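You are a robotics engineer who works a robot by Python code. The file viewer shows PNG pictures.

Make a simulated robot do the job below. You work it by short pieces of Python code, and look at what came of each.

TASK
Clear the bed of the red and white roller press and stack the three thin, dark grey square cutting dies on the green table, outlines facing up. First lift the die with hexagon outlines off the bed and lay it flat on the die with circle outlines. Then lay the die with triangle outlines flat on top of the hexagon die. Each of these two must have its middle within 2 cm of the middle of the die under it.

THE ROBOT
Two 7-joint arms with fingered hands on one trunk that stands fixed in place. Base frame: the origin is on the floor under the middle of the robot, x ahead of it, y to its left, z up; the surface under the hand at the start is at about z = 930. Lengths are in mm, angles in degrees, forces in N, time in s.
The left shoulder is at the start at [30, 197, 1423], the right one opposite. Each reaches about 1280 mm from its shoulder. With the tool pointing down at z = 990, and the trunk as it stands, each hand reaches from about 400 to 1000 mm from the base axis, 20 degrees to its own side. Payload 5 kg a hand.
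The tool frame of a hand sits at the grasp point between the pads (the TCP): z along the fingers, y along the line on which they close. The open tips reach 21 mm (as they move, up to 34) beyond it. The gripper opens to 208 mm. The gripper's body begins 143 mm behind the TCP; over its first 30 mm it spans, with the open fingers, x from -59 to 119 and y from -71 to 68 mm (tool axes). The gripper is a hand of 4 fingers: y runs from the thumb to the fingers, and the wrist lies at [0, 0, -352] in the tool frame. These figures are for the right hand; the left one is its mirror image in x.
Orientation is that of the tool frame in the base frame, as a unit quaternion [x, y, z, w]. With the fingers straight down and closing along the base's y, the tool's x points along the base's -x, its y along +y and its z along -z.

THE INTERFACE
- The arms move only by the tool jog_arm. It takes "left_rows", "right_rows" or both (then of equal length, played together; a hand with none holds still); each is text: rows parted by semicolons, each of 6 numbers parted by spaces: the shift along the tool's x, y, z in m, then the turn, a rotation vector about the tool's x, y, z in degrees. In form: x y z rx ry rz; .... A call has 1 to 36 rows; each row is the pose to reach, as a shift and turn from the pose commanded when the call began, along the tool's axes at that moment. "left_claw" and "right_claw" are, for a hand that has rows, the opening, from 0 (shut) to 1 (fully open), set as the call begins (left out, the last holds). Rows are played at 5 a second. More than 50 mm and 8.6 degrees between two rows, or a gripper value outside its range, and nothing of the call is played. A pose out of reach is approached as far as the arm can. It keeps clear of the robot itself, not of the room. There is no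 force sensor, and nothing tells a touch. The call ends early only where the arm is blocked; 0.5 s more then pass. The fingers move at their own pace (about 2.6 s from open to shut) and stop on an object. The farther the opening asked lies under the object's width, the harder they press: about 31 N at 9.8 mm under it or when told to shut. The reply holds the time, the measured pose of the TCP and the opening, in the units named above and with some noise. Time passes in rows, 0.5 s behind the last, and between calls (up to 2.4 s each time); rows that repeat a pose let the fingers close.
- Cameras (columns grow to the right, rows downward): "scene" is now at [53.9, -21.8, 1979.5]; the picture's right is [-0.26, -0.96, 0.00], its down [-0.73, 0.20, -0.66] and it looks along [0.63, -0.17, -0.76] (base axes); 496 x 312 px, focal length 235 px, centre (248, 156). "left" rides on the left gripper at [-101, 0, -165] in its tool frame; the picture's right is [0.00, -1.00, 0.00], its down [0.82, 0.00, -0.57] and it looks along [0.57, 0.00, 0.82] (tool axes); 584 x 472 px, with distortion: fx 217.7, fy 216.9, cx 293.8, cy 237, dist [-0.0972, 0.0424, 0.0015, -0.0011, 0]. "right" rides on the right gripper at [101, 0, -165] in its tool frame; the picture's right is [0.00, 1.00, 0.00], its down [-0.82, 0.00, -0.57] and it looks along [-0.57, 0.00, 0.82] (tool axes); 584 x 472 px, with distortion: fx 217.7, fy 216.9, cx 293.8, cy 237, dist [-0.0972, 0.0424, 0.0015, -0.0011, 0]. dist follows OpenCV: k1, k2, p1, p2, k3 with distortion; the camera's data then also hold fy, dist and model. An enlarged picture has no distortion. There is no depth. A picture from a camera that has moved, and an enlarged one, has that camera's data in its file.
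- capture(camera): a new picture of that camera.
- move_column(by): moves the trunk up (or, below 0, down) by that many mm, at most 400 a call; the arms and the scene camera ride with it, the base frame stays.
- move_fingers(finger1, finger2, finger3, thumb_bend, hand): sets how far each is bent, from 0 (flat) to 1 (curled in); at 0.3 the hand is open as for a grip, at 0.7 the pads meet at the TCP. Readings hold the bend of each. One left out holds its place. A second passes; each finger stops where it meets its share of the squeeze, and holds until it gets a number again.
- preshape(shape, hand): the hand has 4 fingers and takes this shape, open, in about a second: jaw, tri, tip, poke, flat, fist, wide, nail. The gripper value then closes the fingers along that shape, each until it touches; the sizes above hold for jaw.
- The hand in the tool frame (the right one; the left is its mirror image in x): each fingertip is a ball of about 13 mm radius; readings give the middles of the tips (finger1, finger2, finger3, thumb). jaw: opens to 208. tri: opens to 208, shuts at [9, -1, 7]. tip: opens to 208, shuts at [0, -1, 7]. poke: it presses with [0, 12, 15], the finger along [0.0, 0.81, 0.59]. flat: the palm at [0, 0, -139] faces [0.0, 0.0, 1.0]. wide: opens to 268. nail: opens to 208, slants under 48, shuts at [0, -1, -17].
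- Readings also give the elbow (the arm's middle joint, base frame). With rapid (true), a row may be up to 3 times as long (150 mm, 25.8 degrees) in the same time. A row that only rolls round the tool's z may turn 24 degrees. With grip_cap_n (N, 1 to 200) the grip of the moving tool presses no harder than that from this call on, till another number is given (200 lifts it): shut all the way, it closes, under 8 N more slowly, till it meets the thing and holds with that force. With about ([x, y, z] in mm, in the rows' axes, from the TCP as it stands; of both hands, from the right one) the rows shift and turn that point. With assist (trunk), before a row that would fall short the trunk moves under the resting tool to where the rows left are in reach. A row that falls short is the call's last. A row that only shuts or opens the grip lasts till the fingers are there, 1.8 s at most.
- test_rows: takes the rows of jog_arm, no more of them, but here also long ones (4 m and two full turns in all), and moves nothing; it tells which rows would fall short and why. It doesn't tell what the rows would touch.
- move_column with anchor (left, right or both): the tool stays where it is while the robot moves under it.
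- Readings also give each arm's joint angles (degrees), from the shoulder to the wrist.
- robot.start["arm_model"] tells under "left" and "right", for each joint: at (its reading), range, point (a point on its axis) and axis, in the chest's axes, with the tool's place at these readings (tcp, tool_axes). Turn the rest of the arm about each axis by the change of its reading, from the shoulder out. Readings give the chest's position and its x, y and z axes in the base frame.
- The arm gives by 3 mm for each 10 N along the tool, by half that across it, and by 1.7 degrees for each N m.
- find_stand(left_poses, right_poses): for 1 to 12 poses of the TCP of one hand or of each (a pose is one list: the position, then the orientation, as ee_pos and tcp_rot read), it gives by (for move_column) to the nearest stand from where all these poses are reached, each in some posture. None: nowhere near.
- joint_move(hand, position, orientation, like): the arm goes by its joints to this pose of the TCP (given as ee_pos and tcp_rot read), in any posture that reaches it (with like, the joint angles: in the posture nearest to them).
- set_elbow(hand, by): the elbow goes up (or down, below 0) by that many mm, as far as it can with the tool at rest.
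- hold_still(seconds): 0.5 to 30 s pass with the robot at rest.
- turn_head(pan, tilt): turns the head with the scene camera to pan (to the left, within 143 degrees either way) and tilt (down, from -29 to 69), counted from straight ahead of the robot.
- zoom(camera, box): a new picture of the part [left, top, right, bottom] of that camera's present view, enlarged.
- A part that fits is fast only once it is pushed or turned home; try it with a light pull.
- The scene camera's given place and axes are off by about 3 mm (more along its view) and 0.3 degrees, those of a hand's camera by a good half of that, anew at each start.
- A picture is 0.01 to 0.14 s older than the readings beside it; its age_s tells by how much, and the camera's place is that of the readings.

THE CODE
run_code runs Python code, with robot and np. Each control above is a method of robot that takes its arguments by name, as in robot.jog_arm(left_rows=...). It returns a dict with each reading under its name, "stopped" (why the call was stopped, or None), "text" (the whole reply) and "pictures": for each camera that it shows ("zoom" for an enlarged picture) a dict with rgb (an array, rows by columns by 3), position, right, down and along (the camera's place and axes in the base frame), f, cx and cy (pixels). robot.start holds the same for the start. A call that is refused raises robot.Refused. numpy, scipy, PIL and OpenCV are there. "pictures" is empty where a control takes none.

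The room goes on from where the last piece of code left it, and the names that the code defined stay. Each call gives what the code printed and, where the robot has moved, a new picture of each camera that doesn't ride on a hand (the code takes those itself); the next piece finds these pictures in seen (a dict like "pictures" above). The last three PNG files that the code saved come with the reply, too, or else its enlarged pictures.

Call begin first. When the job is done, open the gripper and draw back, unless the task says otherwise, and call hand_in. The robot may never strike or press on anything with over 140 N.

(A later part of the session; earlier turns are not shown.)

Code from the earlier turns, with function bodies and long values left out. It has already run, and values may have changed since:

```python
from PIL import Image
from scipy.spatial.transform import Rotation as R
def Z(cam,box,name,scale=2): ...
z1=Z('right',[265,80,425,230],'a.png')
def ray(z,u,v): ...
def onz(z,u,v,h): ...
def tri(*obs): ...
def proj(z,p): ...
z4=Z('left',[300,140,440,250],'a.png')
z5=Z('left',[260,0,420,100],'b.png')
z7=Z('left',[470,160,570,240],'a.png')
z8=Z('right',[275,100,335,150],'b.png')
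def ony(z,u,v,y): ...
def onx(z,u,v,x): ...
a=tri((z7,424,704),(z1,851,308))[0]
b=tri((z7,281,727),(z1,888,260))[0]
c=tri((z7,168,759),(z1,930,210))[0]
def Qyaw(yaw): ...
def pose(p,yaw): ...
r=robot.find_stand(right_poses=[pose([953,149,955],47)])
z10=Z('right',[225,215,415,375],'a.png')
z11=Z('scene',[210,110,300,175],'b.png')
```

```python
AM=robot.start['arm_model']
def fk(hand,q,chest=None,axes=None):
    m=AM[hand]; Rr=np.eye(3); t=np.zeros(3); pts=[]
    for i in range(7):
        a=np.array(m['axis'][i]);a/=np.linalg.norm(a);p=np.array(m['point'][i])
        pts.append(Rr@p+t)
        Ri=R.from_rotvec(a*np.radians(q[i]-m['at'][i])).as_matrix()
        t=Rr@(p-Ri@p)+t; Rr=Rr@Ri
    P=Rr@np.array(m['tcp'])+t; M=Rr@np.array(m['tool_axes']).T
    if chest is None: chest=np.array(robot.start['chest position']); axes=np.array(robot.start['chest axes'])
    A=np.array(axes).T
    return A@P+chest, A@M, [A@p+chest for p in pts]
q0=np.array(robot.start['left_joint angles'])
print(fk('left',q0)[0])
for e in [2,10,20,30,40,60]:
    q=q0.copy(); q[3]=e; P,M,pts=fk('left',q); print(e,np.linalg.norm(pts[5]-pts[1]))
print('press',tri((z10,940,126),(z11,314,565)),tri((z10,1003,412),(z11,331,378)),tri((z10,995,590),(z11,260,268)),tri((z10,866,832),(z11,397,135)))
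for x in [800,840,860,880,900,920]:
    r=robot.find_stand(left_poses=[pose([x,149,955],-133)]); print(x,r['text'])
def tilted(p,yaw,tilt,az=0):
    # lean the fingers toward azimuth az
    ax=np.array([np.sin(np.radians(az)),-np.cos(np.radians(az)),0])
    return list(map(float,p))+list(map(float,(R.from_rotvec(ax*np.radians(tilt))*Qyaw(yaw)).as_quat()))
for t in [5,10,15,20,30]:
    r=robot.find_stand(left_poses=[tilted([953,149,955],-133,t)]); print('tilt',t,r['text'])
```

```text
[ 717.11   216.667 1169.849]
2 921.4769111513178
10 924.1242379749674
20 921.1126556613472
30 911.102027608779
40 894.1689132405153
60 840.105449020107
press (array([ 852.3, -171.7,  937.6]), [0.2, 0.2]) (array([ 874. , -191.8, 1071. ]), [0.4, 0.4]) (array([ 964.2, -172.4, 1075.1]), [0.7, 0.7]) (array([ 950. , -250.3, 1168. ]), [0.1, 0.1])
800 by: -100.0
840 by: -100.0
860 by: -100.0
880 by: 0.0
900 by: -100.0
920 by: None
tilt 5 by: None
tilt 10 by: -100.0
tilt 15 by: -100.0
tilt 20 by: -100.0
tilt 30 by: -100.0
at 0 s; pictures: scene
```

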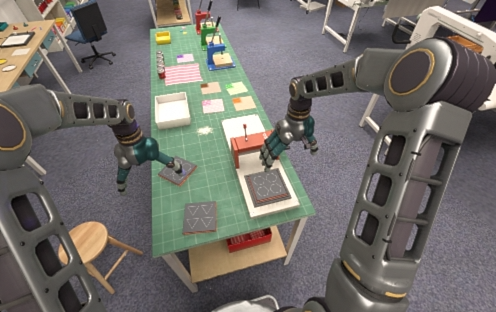

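```python
cmd={}
for h in ['left','right']:
    cmd[h]=[np.array(robot.start[h+'_ee_pos'],float),R.from_quat(robot.start[h+'_tcp_rot'])]
last={}
def show(r,h):
    global last; last=r
    q=R.from_quat(r[h+'_tcp_rot'])
    print(h,'pos',r[h+'_ee_pos'],'cmd',cmd[h][0].round(1),'roterr',np.degrees((q*cmd[h][1].inv()).as_rotvec()).round(2),'gap',r[h+'_finger_gap'],'stopped',r['stopped'])
def mkrows(h,wps,step=30,ang=6,hold=0):
    p0,R0=cmd[h]; rows=[]; pp,Rp=p0,R0
    for p,Q in wps:
        p=np.array(p,float); Q=Rp if Q is None else Q
        dv=(Q*Rp.inv()).as_rotvec()
        n=max(1,int(np.ceil(max(np.linalg.norm(p-pp)/step,np.degrees(np.linalg.norm(dv))/ang))))
        for i in range(1,n+1):
            pi=pp+(p-pp)*i/n; Ri=R.from_rotvec(dv*i/n)*Rp
            rows.append(np.r_[R0.inv().apply(pi-p0)/1000,np.degrees((R0.inv()*Ri).as_rotvec())])
        pp,Rp=p,Q
    rows+= [rows[-1]]*hold
    return '; '.join(' '.join('%.5f'%v for v in r) for r in rows),len(rows),pp,Rp
def go(h,wps,step=30,ang=6,hold=0,claw=None,**kw):
    s,n,p,Q=mkrows(h,wps,step,ang,hold)
    assert n<=36,n
    a={h+'_rows':s}
    if claw is not None: a[h+'_claw']=claw
    r=robot.jog_arm(**a,**kw)
    cmd[h]=[p,Q]
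    show(r,h)
    if r['stopped'] or np.linalg.norm(np.array(r[h+'_ee_pos'])-p)>6: print('!!!',r['text'])
    return r
def test(h,wps,step=2000,ang=90):
    s,n,p,Q=mkrows(h,wps,step,ang)
    r=robot.test_rows(**{h+'_rows':s}); print(r['text']); return r
def column(by,**kw):
    r=robot.move_column(by=by,**kw)
    for h in ['left','right']:
        cmd[h][0]=np.array(r[h+'_ee_pos'],float); show(r,h)
    print(r['chest position'],r['trunk travel left (down, up)'])
    return r
test('right',[([480,-600,1280],Qyaw(0))])
r=go('right',[([480,-600,1280],Qyaw(0))])
print(r['text'])
```

```text
every row is in reach
right fingertips at the last pose, as now bent (base frame): [[442.0, -484.0, 1273.0], [479.0, -484.0, 1273.0], [516.0, -484.0, 1273.0], [479.0, -719.0, 1276.0]]
right pos [478.8, -599.1, 1283.0] cmd [ 480. -600. 1280.] roterr [-0.11  0.11 -0.11] gap 208.0 stopped None
time: 3.5
left_ee_pos: [720.3, 215.3, 1164.9]
left_tcp_rot: [0.0, 1.0, 0.0, -0.001]
left_finger_gap: 207.8
left_shape: jaw
left_bend: [0.3, 0.3, 0.3, 0.3]
left_fingertips: [[-37.3, 116.8, 8.6], [0.3, 117.3, 7.6], [36.6, 117.3, 8.5], [0.3, -119.9, 5.8]]
left_joint angles: [-8.1, 37.6, -9.6, 93.4, -18.5, 51.0, 102.3]
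left_elbow: [351.5, 281.2, 1766.3]
right_ee_pos: [478.8, -599.1, 1283.0]
right_tcp_rot: [0.001, 1.0, -0.001, -0.001]
right_finger_gap: 208.0
right_shape: jaw
right_bend: [0.3, 0.3, 0.3, 0.3]
right_fingertips: [[37.2, 116.1, 9.0], [-0.2, 115.6, 9.6], [-36.8, 115.6, 8.4], [0.1, -118.4, 6.1]]
right_joint angles: [32.8, 8.3, -1.7, 103.9, -19.2, 57.5, -115.6]
right_elbow: [123.5, -414.2, 1840.7]
right joints allow a turn about the tool's z of: [290.0, -60.0]
trunk travel left (down, up): [-275.0, 215.0]
chest position: [4.3, -2.3, 1421.7]
chest axes: [[1.0, 0.0, -0.0035], [0.0, 1.0, 0.0011], [0.0035, -0.0011, 1.0]]
head pan, tilt: [-15.4, 48.8]
at 4 s; pictures: scene
```

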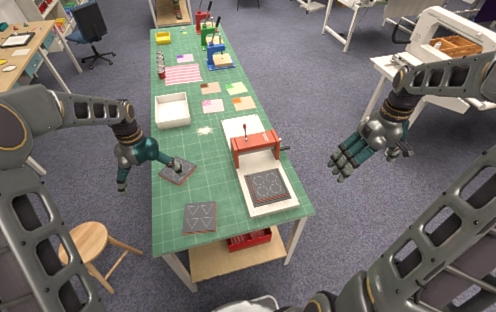

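```python
r=column(-100)
def T(p,Q):
    print('->',p,end=' '); 
    s,n,_,_=mkrows('left',[(p,Q)],2000,90)
    r=robot.test_rows(left_rows=s); print(r['text'].split('left fingertips')[0].strip())
for x in [910,925,940,953]:
    T([x,149,955],Qyaw(-43))
for yaw in [0,-90,-170]:
    T([690,-300,980],Qyaw(yaw))
```

```text
left pos [721.4, 216.0, 1066.0] cmd [ 721.4  216.  1066. ] roterr [ 0.11 -0.   -0.  ] gap 207.8 stopped None
right pos [478.8, -598.5, 1182.6] cmd [ 478.8 -598.5 1182.6] roterr [ 0.    0.11 -0.11] gap 208.0 stopped None
[4.2, -1.4, 1321.0] [-175.0, 315.0]
-> [910, 149, 955] every row is in reach
-> [925, 149, 955] every row is in reach
-> [940, 149, 955] every row is in reach
-> [953, 149, 955] every row is in reach
-> [690, -300, 980] every row is in reach
-> [690, -300, 980] every row is in reach
-> [690, -300, 980] every row is in reach
at 5 s; pictures: scene
```

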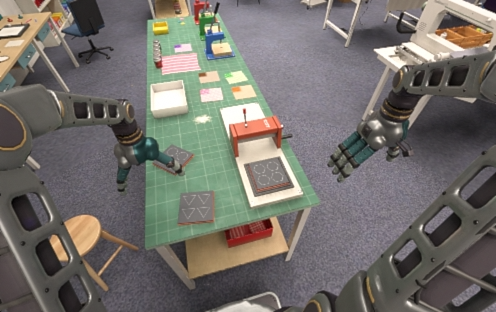

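```python
for x in [958,963,970]:
    T([x,149,955],Qyaw(-43))
r=go('left',[([890,150,1070],Qyaw(0))],hold=2)
print(r['left_joint angles'],r['chest position'])
def cap(c,name,scale=2):
    z=dict(robot.capture(camera=c)['pictures'][c]); im=Image.fromarray(z['rgb']); im.resize((im.width*scale,im.height*scale),Image.LANCZOS).save(name); z['scale']=scale; return z
c1=cap('left','a.png')
```

```text
-> [958, 149, 955] left hand would fall short: row 1 (row 1: the arm is stretched; short by 3.0 mm and 0.0 degrees; no clear posture reaches the last pose from here; it does with the tool turned by [1.0, -15.0, 0.0] degrees about the base axes; with assist the robot looks for a place from which the rows are in reach)
-> [963, 149, 955] left hand would fall short: row 1 (row 1: the arm is stretched; short by 9.0 mm and 1.0 degrees; no clear posture reaches the last pose from here; it does with the tool turned by [1.0, -15.0, 0.0] degrees about the base axes; with assist the robot looks for a place from which the rows are in reach)
-> [970, 149, 955] left hand would fall short: row 1 (row 1: the arm is stretched; short by 16.0 mm and 2.0 degrees; no clear posture reaches the last pose from here; it does with the tool turned by [1.0, -15.0, 0.0] degrees about the base axes; with assist the robot looks for a place from which the rows are in reach)
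left pos [889.4, 151.3, 1070.7] cmd [ 890.  150. 1070.] roterr [0.   0.11 0.  ] gap 207.8 stopped None
[-8.6, 59.0, -7.9, 53.4, -14.1, 69.8, 99.5] [5.0, -1.9, 1320.8]
at 8 s; pictures: scene, a.png
```

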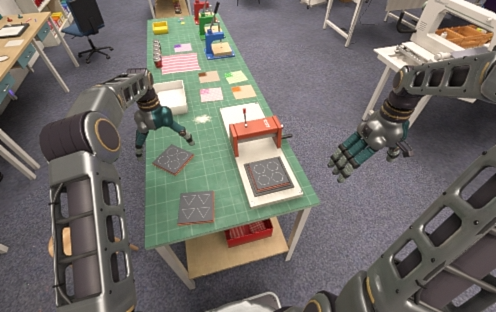

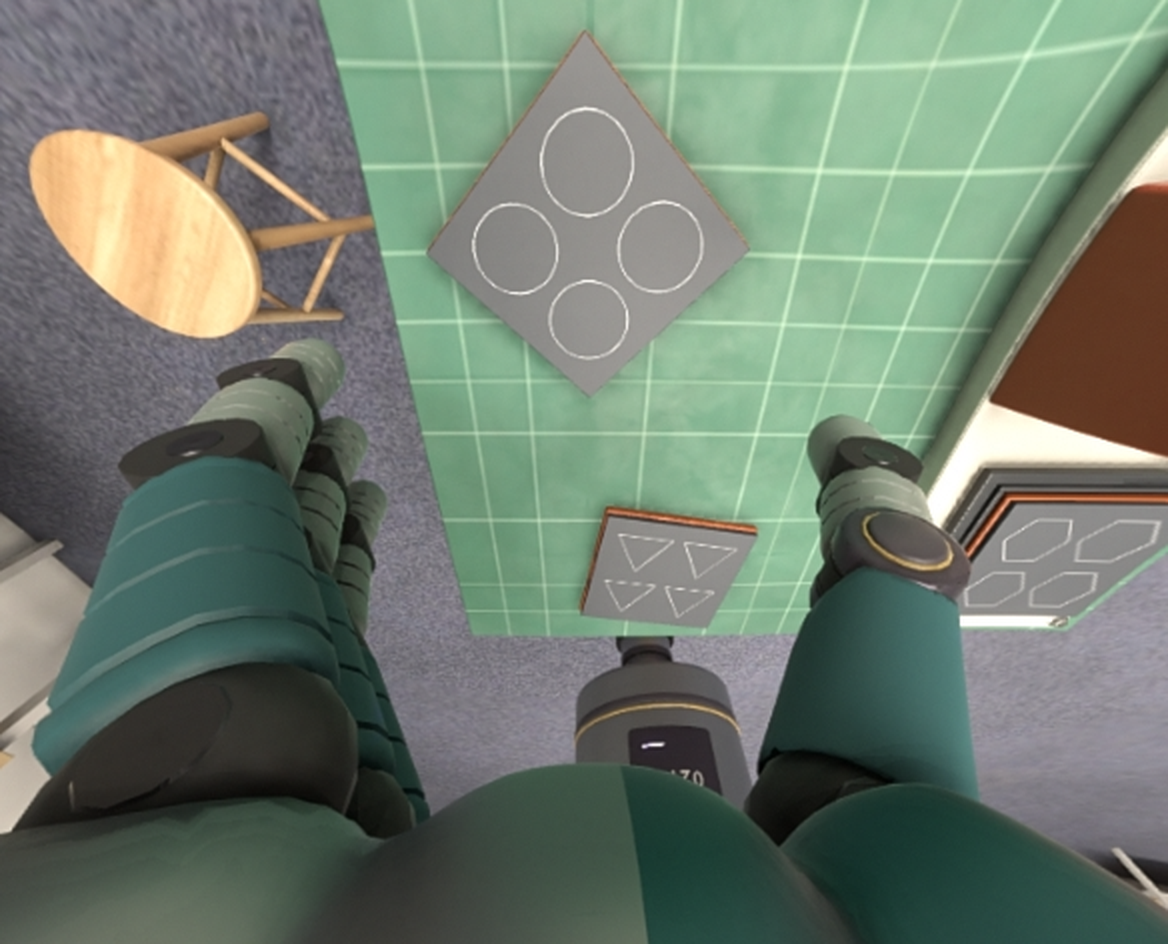

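```python
z13=Z('left',[200,5,390,210],'a.png')
z14=Z('left',[280,240,390,325],'b.png')
cc=[(590,395),(429,253),(585,33),(748,248)]
print(tri((c1,590,395),(z5,545,657)))
for h in [912,915,918]:
    P=np.array([onz(c1,*p,h) for p in cc]); print(h,P.round(1),P.mean(0),[np.linalg.norm(P[i]-P[i-1]).round(1) for i in range(4)])
tips={}
for cl in [0.9,0.82,0.78,0.74,0.70]:
    r=robot.jog_arm(left_rows='0 0 0 0 0 0; 0 0 0 0 0 0',left_claw=cl)
    print(cl,r['left_finger_gap'],r['left_bend'],r['left_fingertips'])
c2=cap('left','c.png')
```

```text
a.png {'position': array([ 990. ,  151.8, 1236.8]), 'right': array([ 0.004, -1.   , -0.   ]), 'down': array([-0.819, -0.003,  0.574]), 'along': array([-0.574, -0.002, -0.819]), 'f': 468.8, 'cx': 288.2, 'cy': 533.3, 'age_s': 0.016, 'scale': 2} (475, 584, 3)
b.png {'position': array([ 990. ,  151.8, 1236.8]), 'right': array([ 0.004, -1.   , -0.   ]), 'down': array([-0.819, -0.003,  0.574]), 'along': array([-0.574, -0.002, -0.819]), 'f': 1122.8, 'cx': 71.8, 'cy': -5.0, 'age_s': 0.016, 'scale': 2} (475, 584, 3)
(array([844.1, 150.5, 917.9]), [0.7, 0.7])
912 [[ 841.1  149.8  912. ]
 [ 948.8  261.   912. ]
 [1060.4  153.5  912. ]
 [ 953.1   42.   912. ]] [950.87 151.58 912.  ] [np.float64(155.4), np.float64(154.9), np.float64(155.0), np.float64(154.8)]
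915 [[ 842.5  149.8  915. ]
 [ 949.2  260.   915. ]
 [1059.8  153.5  915. ]
 [ 953.4   43.   915. ]] [951.232 151.582 915.   ] [np.float64(154.0), np.float64(153.4), np.float64(153.6), np.float64(153.4)]
918 [[ 843.9  149.8  918. ]
 [ 949.6  259.   918. ]
 [1059.1  153.5  918. ]
 [ 953.8   44.   918. ]] [951.593 151.584 918.   ] [np.float64(152.5), np.float64(152.0), np.float64(152.1), np.float64(151.9)]
0.9 185.7 [0.35, 0.35, 0.35, 0.34] [[-37.3, 102.5, 9.7], [0.6, 102.5, 10.5], [37.4, 102.0, 10.0], [-0.8, -102.7, 8.5]]
0.82 169.0 [0.37, 0.37, 0.37, 0.38] [[-36.6, 97.5, 8.2], [-0.4, 98.6, 7.7], [37.2, 97.8, 8.2], [0.2, -101.1, 5.2]]
0.78 161.6 [0.39, 0.39, 0.39, 0.39] [[-36.7, 92.9, 8.5], [-0.6, 92.7, 9.1], [37.1, 92.7, 9.0], [-0.1, -93.7, 7.1]]
0.74 153.8 [0.41, 0.41, 0.41, 0.41] [[-36.7, 89.4, 9.6], [0.2, 88.7, 9.4], [37.2, 88.9, 8.9], [-0.2, -92.9, 6.1]]
0.7 142.6 [0.42, 0.42, 0.42, 0.43] [[-37.2, 85.0, 9.1], [-0.1, 84.8, 8.5], [36.1, 84.7, 9.2], [0.6, -86.2, 5.8]]
at 15 s; pictures: scene, a.png, b.png, c.png
```

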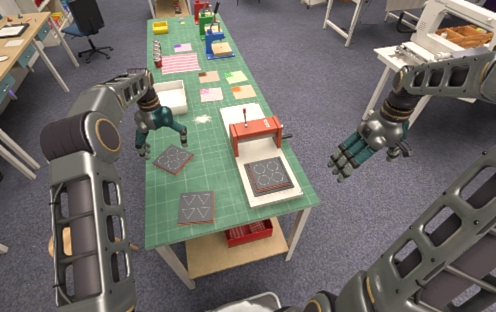

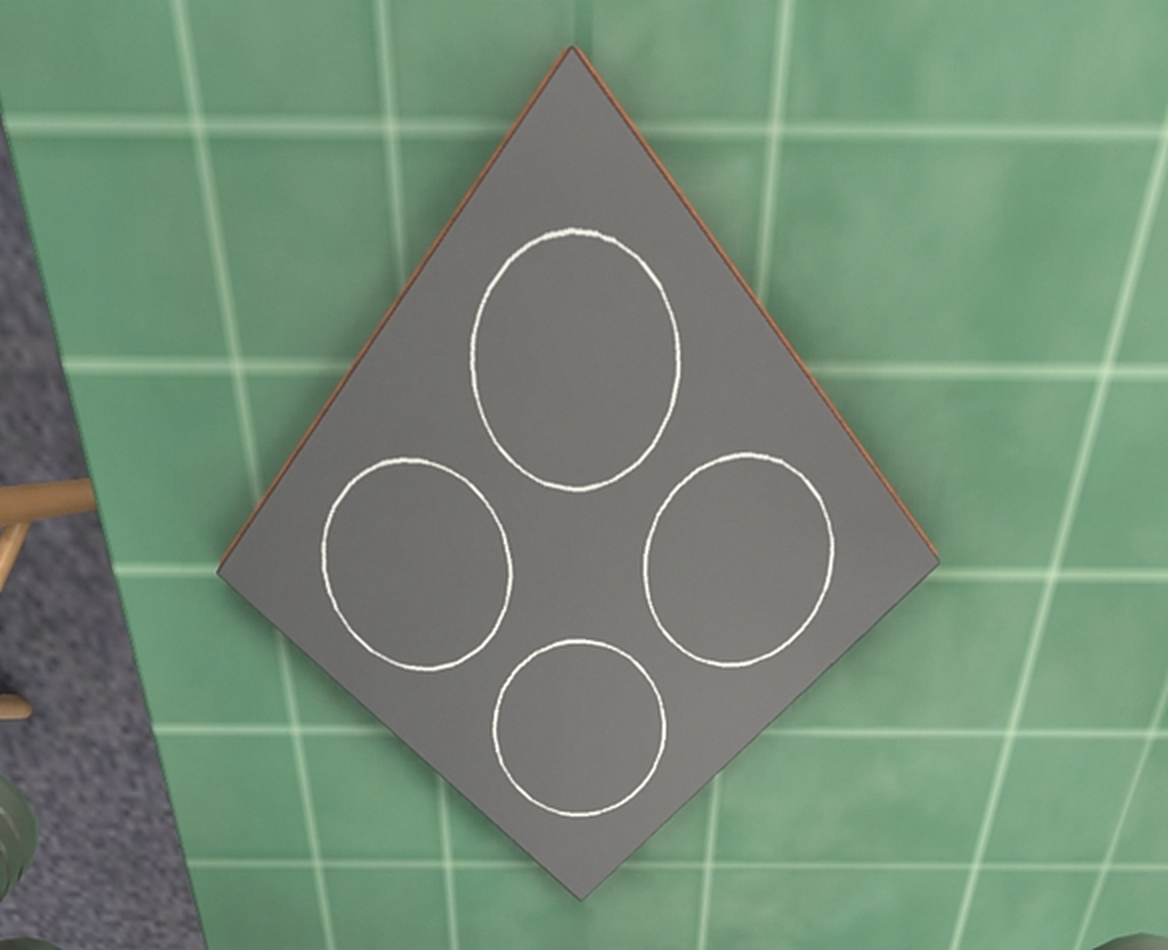

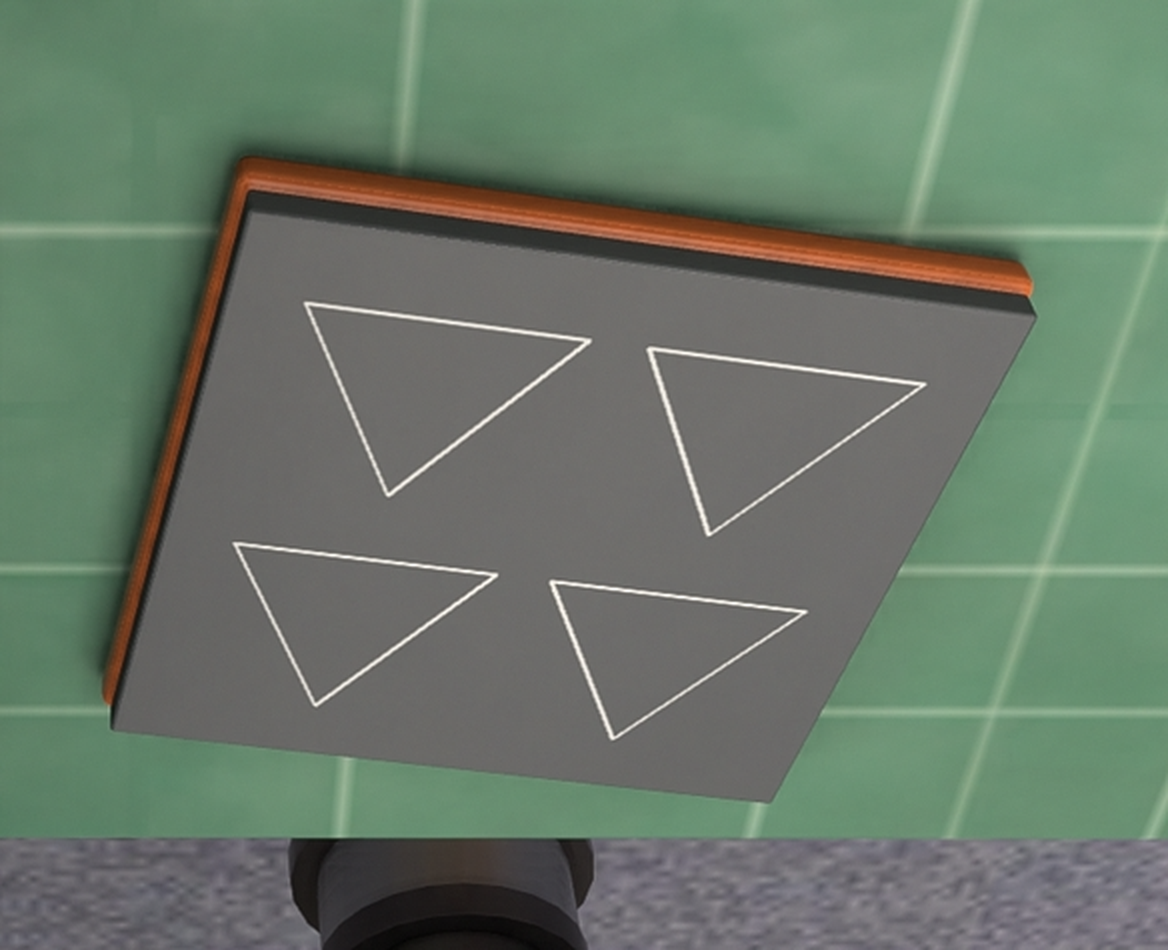

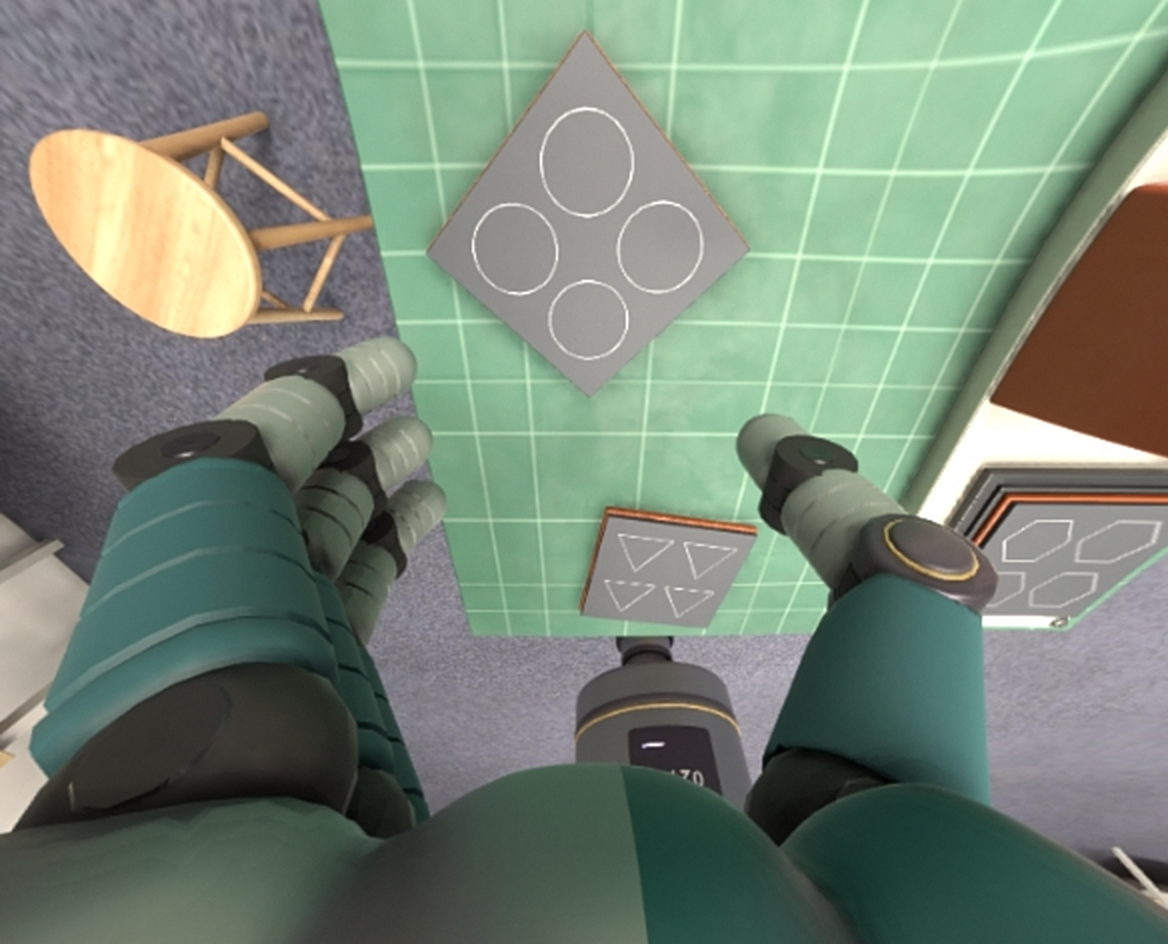

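```python
for a,b in [((396,492),(388,495)),((647,535),(709,534)),((318,716),(316,705)),((551,752),(613,739)),((313,187),(252,210)),((929,301),(1036,317)),((668,821),(772,802)),((157,743),(113,729))]:
    print(tri((z4,*a),(z14,*b)))
r=go('left',[([760,120,1100],Qyaw(-60)),([680,50,1100],Qyaw(-170)),([680,0,1100],Qyaw(-180))],ang=8,claw=0.9)
print(r['left_joint angles'])
test('left',[([680,-300,1080],None),([680,-300,970],None)])
```

```text
(array([645.8, 102. , 923.2]), [0.8, 0.8])
(array([634.2,  35.3, 923. ]), [0.8, 0.8])
(array([579.6, 113.5, 923.7]), [0.8, 0.8])
(array([568.6,  47. , 924.2]), [0.7, 0.7])
(array([720.2, 132.1, 921.8]), [1.1, 1.1])
(array([695.4, -17.5, 923.3]), [0.9, 0.9])
(array([544.6,   7.7, 923.1]), [0.9, 0.9])
(array([570.5, 157.6, 923.5]), [0.4, 0.4])
left pos [678.0, -0.0, 1102.0] cmd [ 680.    0. 1100.] roterr [ 0.23  0.   -0.11] gap 186.9 stopped None
[0.8, 43.4, 29.4, 95.0, -44.1, 62.9, -40.5]
every row is in reach
left fingertips at the last pose, as now bent (base frame): [[642.0, -405.0, 961.0], [679.0, -405.0, 961.0], [716.0, -405.0, 961.0], [679.0, -190.0, 964.0]]
at 20 s; pictures: scene
```

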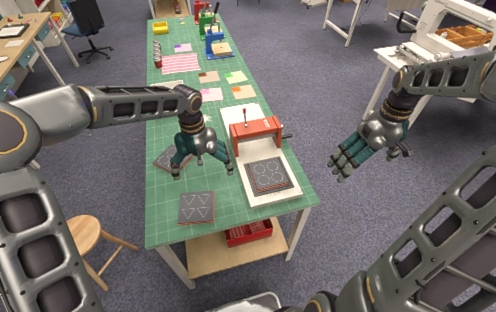

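```python
c3=cap('left','c.png')
r=go('left',[([680,-300,1080],None)],hold=2)
print(r['left_joint angles'],r['left_elbow'])
c4=cap('left','a.png')
```

```text
left pos [677.8, -301.0, 1079.3] cmd [ 680. -300. 1080.] roterr [ 0.23  0.   -0.  ] gap 186.9 stopped None
[-23.6, 66.1, 28.2, 66.0, -43.7, 72.2, -29.3] [431.9, 62.9, 1540.1]
at 23 s; pictures: scene, c.png, a.png
```

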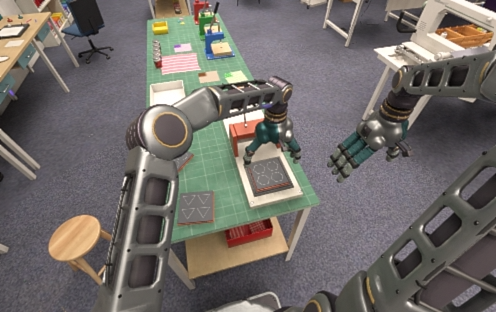

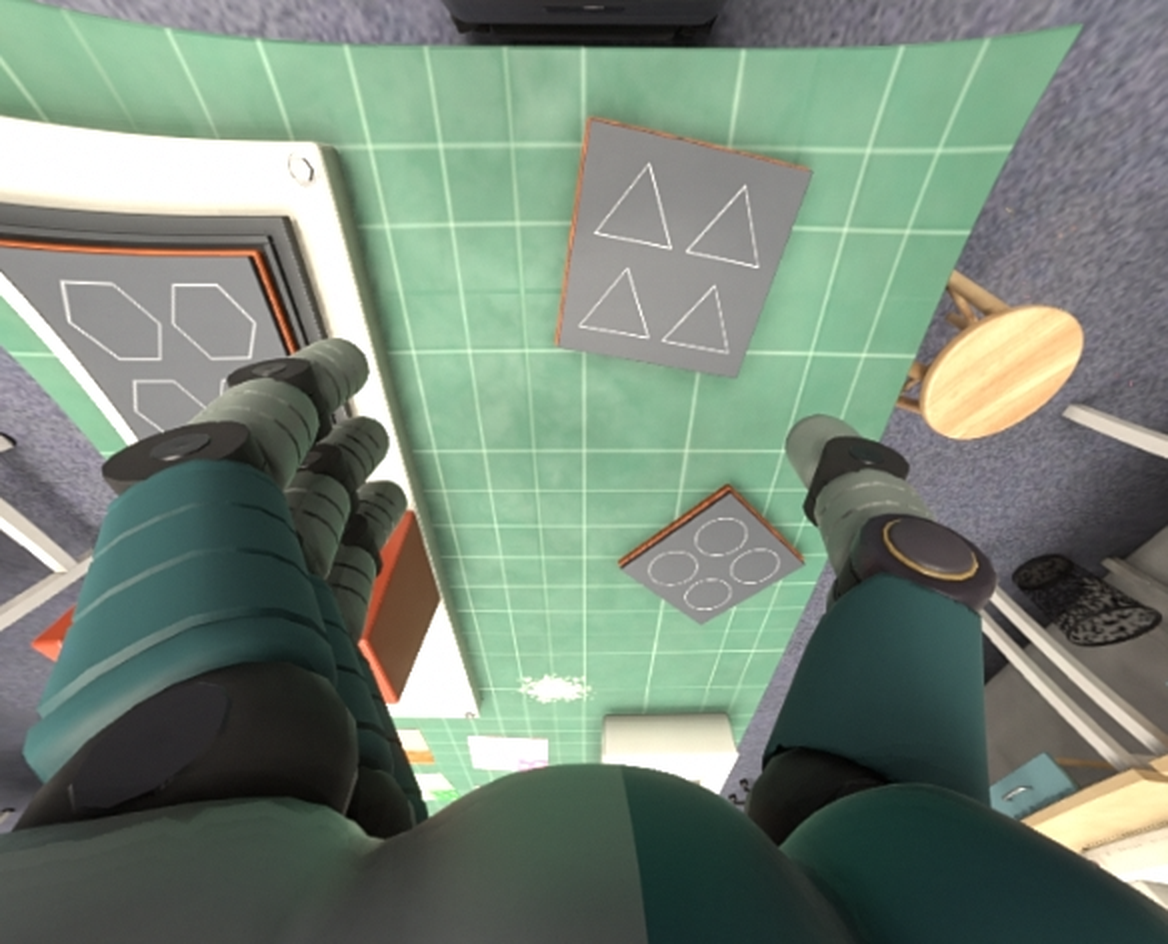

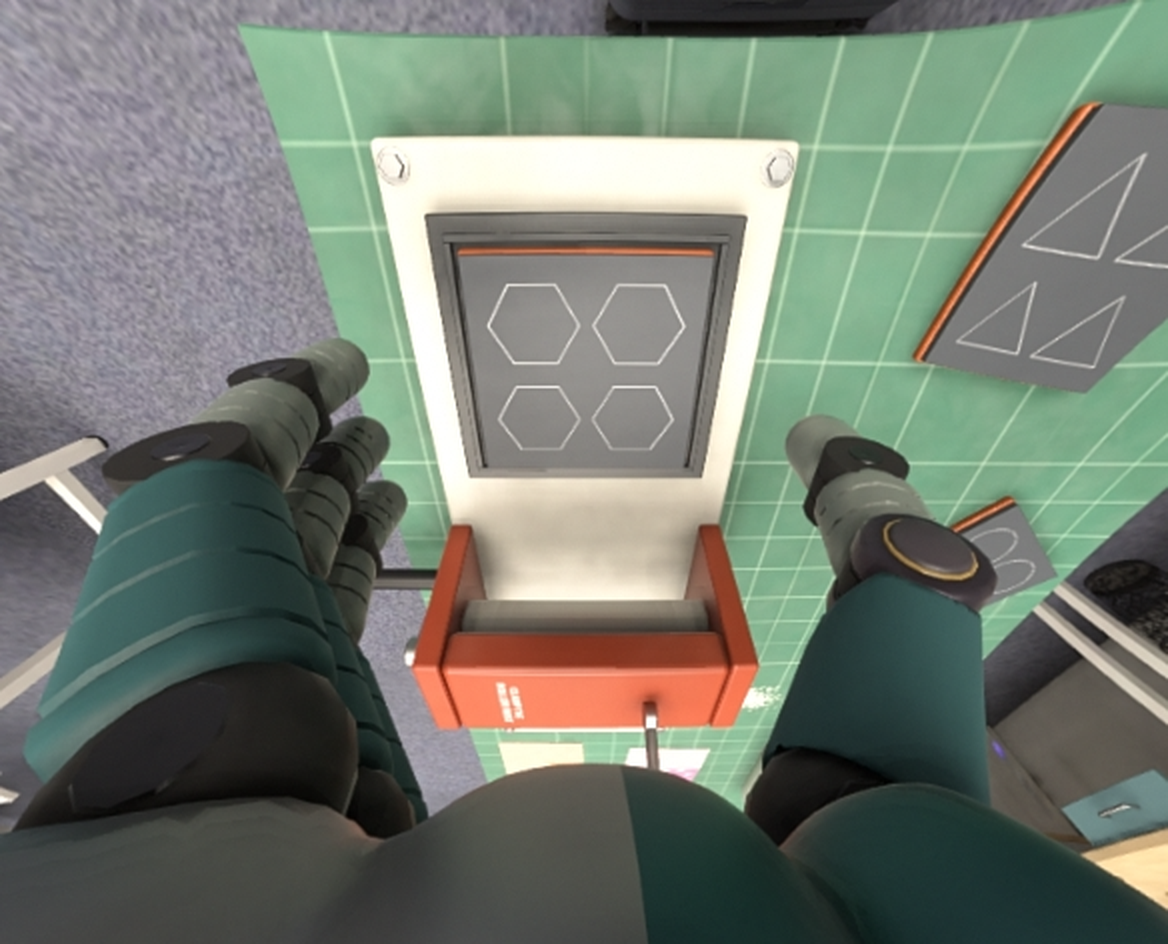

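```python
print('hex',tri((c3,172,285),(c4,612,285)),tri((c3,219,284),(c4,664,285)),tri((c3,250,358),(c4,659,364)),tri((c3,62,281),(c4,507,284)),tri((c3,160,359),(c4,559,363)))
print('tri',tri((c3,649,164),(c4,1144,154)),tri((c3,596,233),(c4,1024,246)),tri((c3,628,268),(c4,1035,283)),tri((c3,649,337),(c4,1018,353)))
print('tri x-view',tri((c3,649,164),(z4,551,752),(z14,613,739)),tri((c3,716,286),(z4,396,492),(z14,388,495)))
z15=Z('left',[205,95,385,245],'b.png')
r=go('left',[([682,-300,1008],None)],step=20,hold=2)
c5=cap('left','a.png')
```

```text
hex (array([ 632.4, -284.2,  961.3]), [0.1, 0.1]) (array([ 631.9, -251.8,  961.3]), [0.2, 0.2]) (array([ 683. , -251. ,  964.2]), [0.1, 0.1]) (array([ 631.3, -348.7,  964.4]), [0.0, 0.0]) (array([ 682.4, -318.4,  965.5]), [0.3, 0.3])
tri (array([565.3,  41.5, 917.9]), [0.0, 0.0]) (array([608.7,   6.2, 919.2]), [0.4, 0.4]) (array([632.7,  30.4, 917.7]), [0.3, 0.3]) (array([685.1,  50. , 917.8]), [0.1, 0.1])
tri x-view (array([564.7,  44. , 919.5]), [2.7, 1.8, 2.1]) (array([643.6, 100.3, 919.6]), [2.0, 1.6, 1.6])
b.png {'position': array([ 578.3, -300.2, 1245.9]), 'right': array([-0.004,  1.   ,  0.003]), 'down': array([0.821, 0.001, 0.571]), 'along': array([ 0.571,  0.005, -0.821]), 'f': 653.4, 'cx': 287.2, 'cy': 450.6, 'age_s': 0.022, 'scale': 2} (475, 584, 3)
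left pos [680.5, -298.6, 1008.3] cmd [ 682. -300. 1008.] roterr [ 0.23  0.   -0.  ] gap 186.9 stopped None
at 25 s; pictures: scene, b.png, a.png
```

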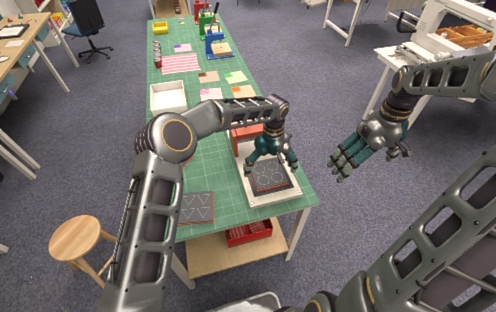

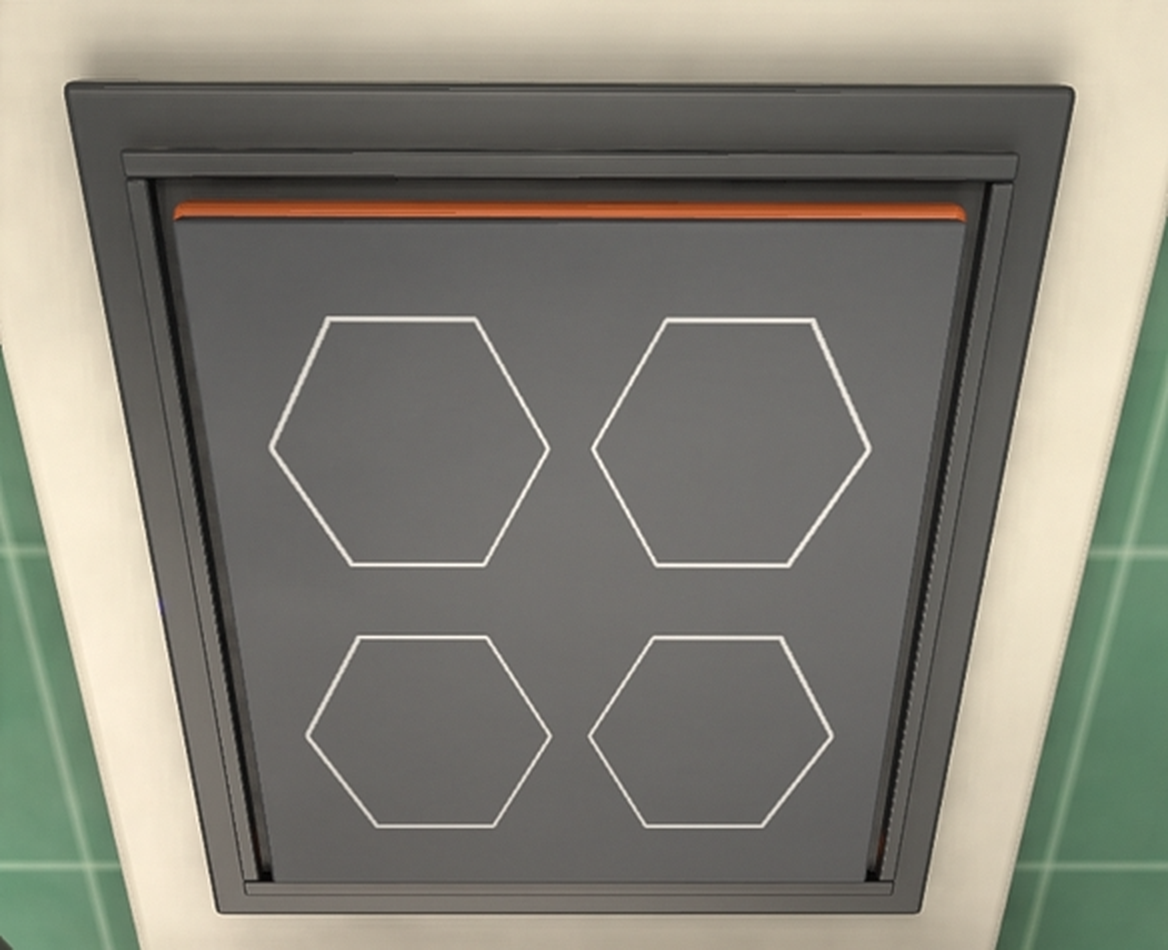

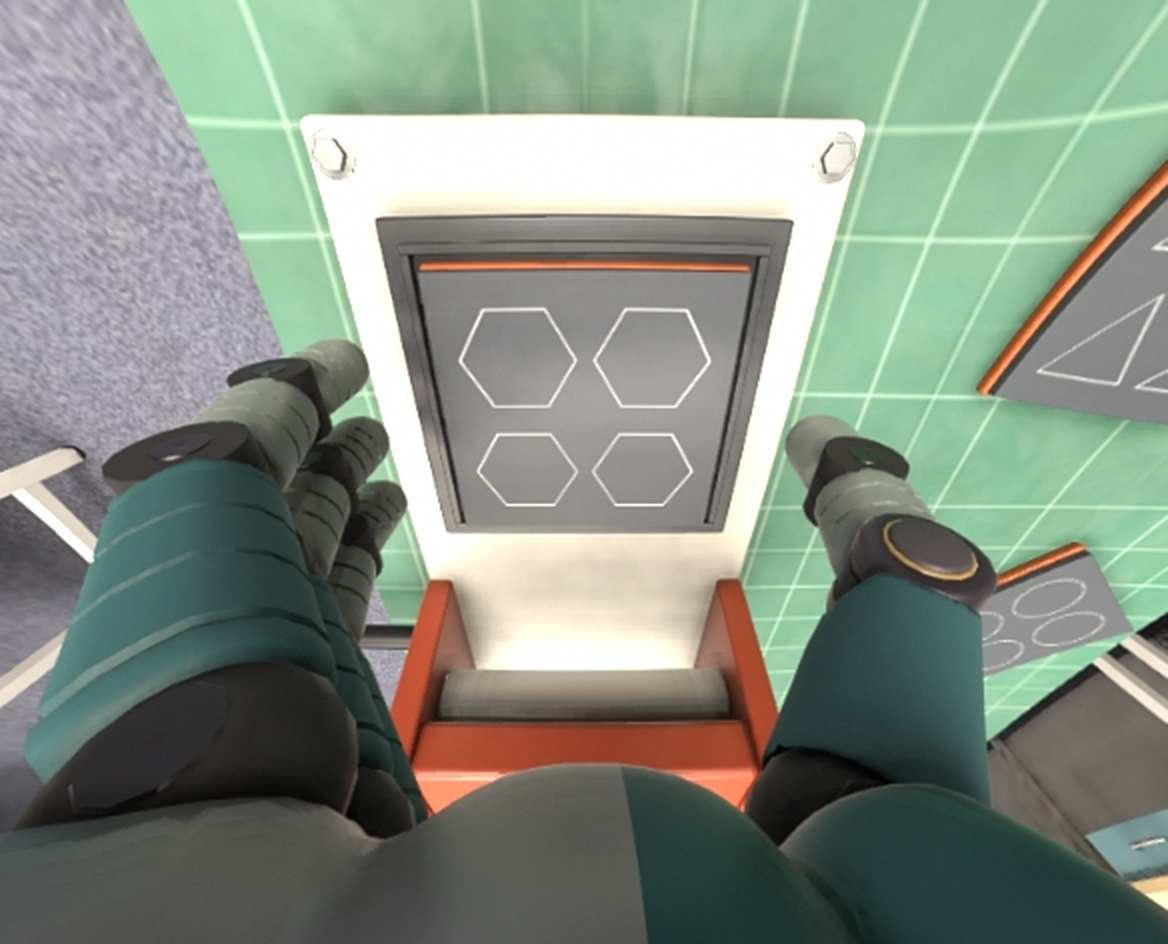

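```python
for h in [959,962]:
    P=np.array([onz(c5,*p,h) for p in [(460,360),(710,360),(478,471),(692,471)]]); print(h,P.round(1),P.mean(0))
    P=np.array([onz(z15,*p,h) for p in [(176,223),(964,224),(274,881),(866,881)]]); print(h,P.round(1),P.mean(0))
r=go('left',[([682,-301,990],None)],step=10,hold=3,claw=0.83)
for zz in [982,978,975,972]:
    r=go('left',[([682,-301,zz],None)],step=3,hold=1)
    print('   ',r['left_bend'],r['left_fingertips'])
c6=cap('left','a.png')
z16=Z('scene',[235,140,315,200],'b.png')
```

```text
959 [[ 657.9 -365.3  959. ]
 [ 657.7 -236.3  959. ]
 [ 727.6 -365.4  959. ]
 [ 727.4 -236.3  959. ]] [ 692.641 -300.828  959.   ]
959 [[ 615.7 -377.4  959. ]
 [ 615.4 -222.6  959. ]
 [ 771.3 -378.1  959. ]
 [ 771.1 -221.5  959. ]] [ 693.391 -299.88   959.   ]
962 [[ 656.9 -364.4  962. ]
 [ 656.6 -237.2  962. ]
 [ 725.5 -364.5  962. ]
 [ 725.4 -237.2  962. ]] [ 691.078 -300.817  962.   ]
962 [[ 615.3 -376.6  962. ]
 [ 615.  -223.4  962. ]
 [ 769.3 -377.3  962. ]
 [ 769.1 -222.3  962. ]] [ 692.187 -299.884  962.   ]
left pos [680.9, -299.8, 989.8] cmd [ 682. -301.  990.] roterr [ 0.23  0.11 -0.  ] gap 170.8 stopped None
left pos [679.6, -299.6, 981.9] cmd [ 682. -301.  982.] roterr [ 0.23  0.11 -0.  ] gap 171.4 stopped None
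    [0.37, 0.37, 0.37, 0.37] [[-36.9, 98.6, 8.2], [0.5, 99.0, 8.4], [37.3, 98.5, 8.5], [0.1, -101.8, 6.0]]
left pos [680.1, -299.3, 977.9] cmd [ 682. -301.  978.] roterr [ 0.23  0.11 -0.  ] gap 171.4 stopped None
    [0.37, 0.37, 0.37, 0.37] [[-36.9, 98.6, 8.2], [0.5, 99.0, 8.4], [37.3, 98.5, 8.5], [0.1, -101.8, 6.0]]
left pos [679.9, -300.6, 975.5] cmd [ 682. -301.  975.] roterr [ 0.23  0.11 -0.  ] gap 171.4 stopped None
    [0.37, 0.37, 0.37, 0.37] [[-36.9, 98.6, 8.2], [0.5, 99.0, 8.4], [37.3, 98.5, 8.5], [0.1, -101.8, 6.0]]
left pos [679.8, -299.3, 972.4] cmd [ 682. -301.  972.] roterr [ 0.23  0.11 -0.  ] gap 171.4 stopped None
    [0.37, 0.37, 0.37, 0.37] [[-36.9, 98.6, 8.2], [0.5, 99.0, 8.4], [37.3, 98.5, 8.5], [0.1, -101.8, 6.0]]
b.png {'position': array([  52.2,  -26.2, 1880.2]), 'right': array([-0.265, -0.964, -0.002]), 'down': array([-0.728,  0.201, -0.656]), 'along': array([ 0.632, -0.172, -0.755]), 'f': 1219.8, 'cx': 107.6, 'cy': 83.2, 'age_s': 0.018, 'scale': 2} (312, 496, 3)
at 29 s; pictures: scene, a.png, b.png
```

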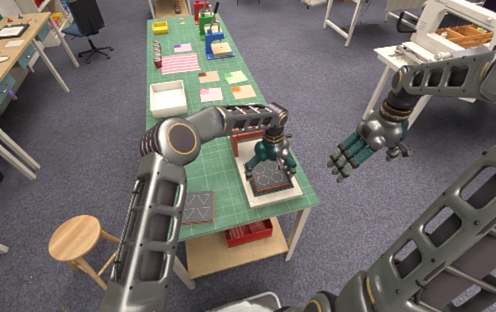

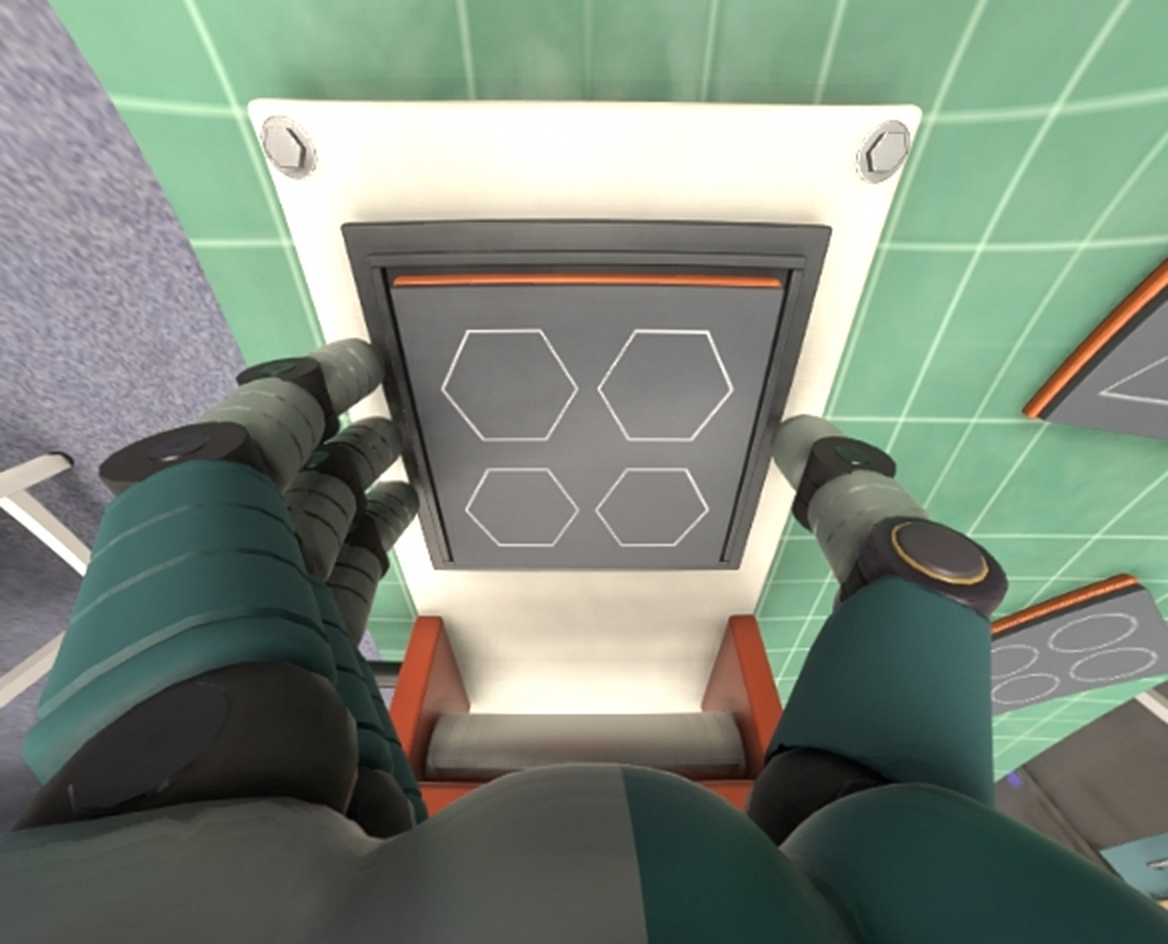

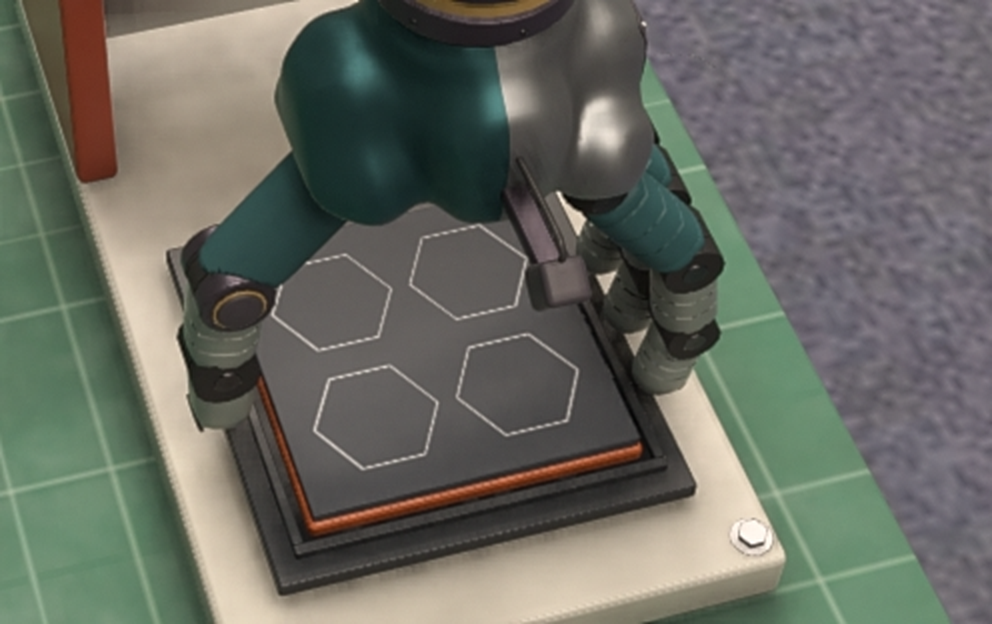

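```python
def avgpos(h,n=3):
    ps=[]
    for i in range(n):
        r=robot.hold_still(seconds=0.5); ps.append(r[h+'_ee_pos'])
    return np.mean(ps,0),r
for zz in [970,968,966,964,962,960]:
    r=go('left',[([682,-301,zz],None)],step=3,hold=1)
    p,r=avgpos('left',2)
    print('   ',p.round(1),r['left_finger_gap'],r['left_bend'],r['left_fingertips'])
    if p[2]-zz>1.6: break
c7=cap('left','a.png')
z16=Z('scene',[235,140,315,200],'b.png')
```

```text
left pos [679.9, -298.4, 969.8] cmd [ 682. -301.  970.] roterr [ 0.23  0.11 -0.  ] gap 171.4 stopped None
    [ 680.1 -298.4  970. ] 171.4 [0.37, 0.37, 0.37, 0.37] [[-36.9, 98.6, 8.2], [0.5, 99.0, 8.4], [37.3, 98.5, 8.5], [0.1, -101.8, 6.0]]
left pos [680.9, -299.8, 968.4] cmd [ 682. -301.  968.] roterr [ 0.23  0.11 -0.  ] gap 171.4 stopped None
    [ 680.8 -299.8  968.5] 171.4 [0.37, 0.37, 0.37, 0.37] [[-36.9, 98.6, 8.2], [0.5, 99.0, 8.4], [37.3, 98.5, 8.5], [0.1, -101.8, 6.0]]
left pos [679.9, -298.8, 965.5] cmd [ 682. -301.  966.] roterr [ 0.23  0.11 -0.  ] gap 171.4 stopped None
    [ 680.  -298.8  965.6] 171.4 [0.37, 0.37, 0.37, 0.37] [[-36.9, 98.6, 8.2], [0.5, 99.0, 8.4], [37.3, 98.5, 8.5], [0.1, -101.8, 6.0]]
left pos [680.3, -298.3, 964.7] cmd [ 682. -301.  964.] roterr [ 0.11  0.11 -0.  ] gap 171.8 stopped None
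    [ 680.2 -298.3  964.6] 172.8 [0.37, 0.37, 0.37, 0.37] [[-36.9, 98.6, 8.2], [0.5, 99.0, 8.4], [37.3, 98.5, 8.5], [0.1, -101.8, 6.0]]
left pos [679.5, -300.0, 963.6] cmd [ 682. -301.  962.] roterr [-0.11 -0.11 -0.11] gap 172.7 stopped None
    [ 679.5 -300.   963.6] 172.7 [0.37, 0.37, 0.37, 0.37] [[-36.9, 98.6, 8.2], [0.5, 99.0, 8.4], [37.3, 98.5, 8.5], [0.1, -101.8, 6.0]]
b.png {'position': array([  51.9,  -26.1, 1880.3]), 'right': array([-0.265, -0.964, -0.002]), 'down': array([-0.728,  0.201, -0.656]), 'along': array([ 0.633, -0.172, -0.755]), 'f': 1219.8, 'cx': 107.6, 'cy': 83.2, 'age_s': 0.024, 'scale': 2} (312, 496, 3)
at 37 s; pictures: scene, a.png, b.png
```

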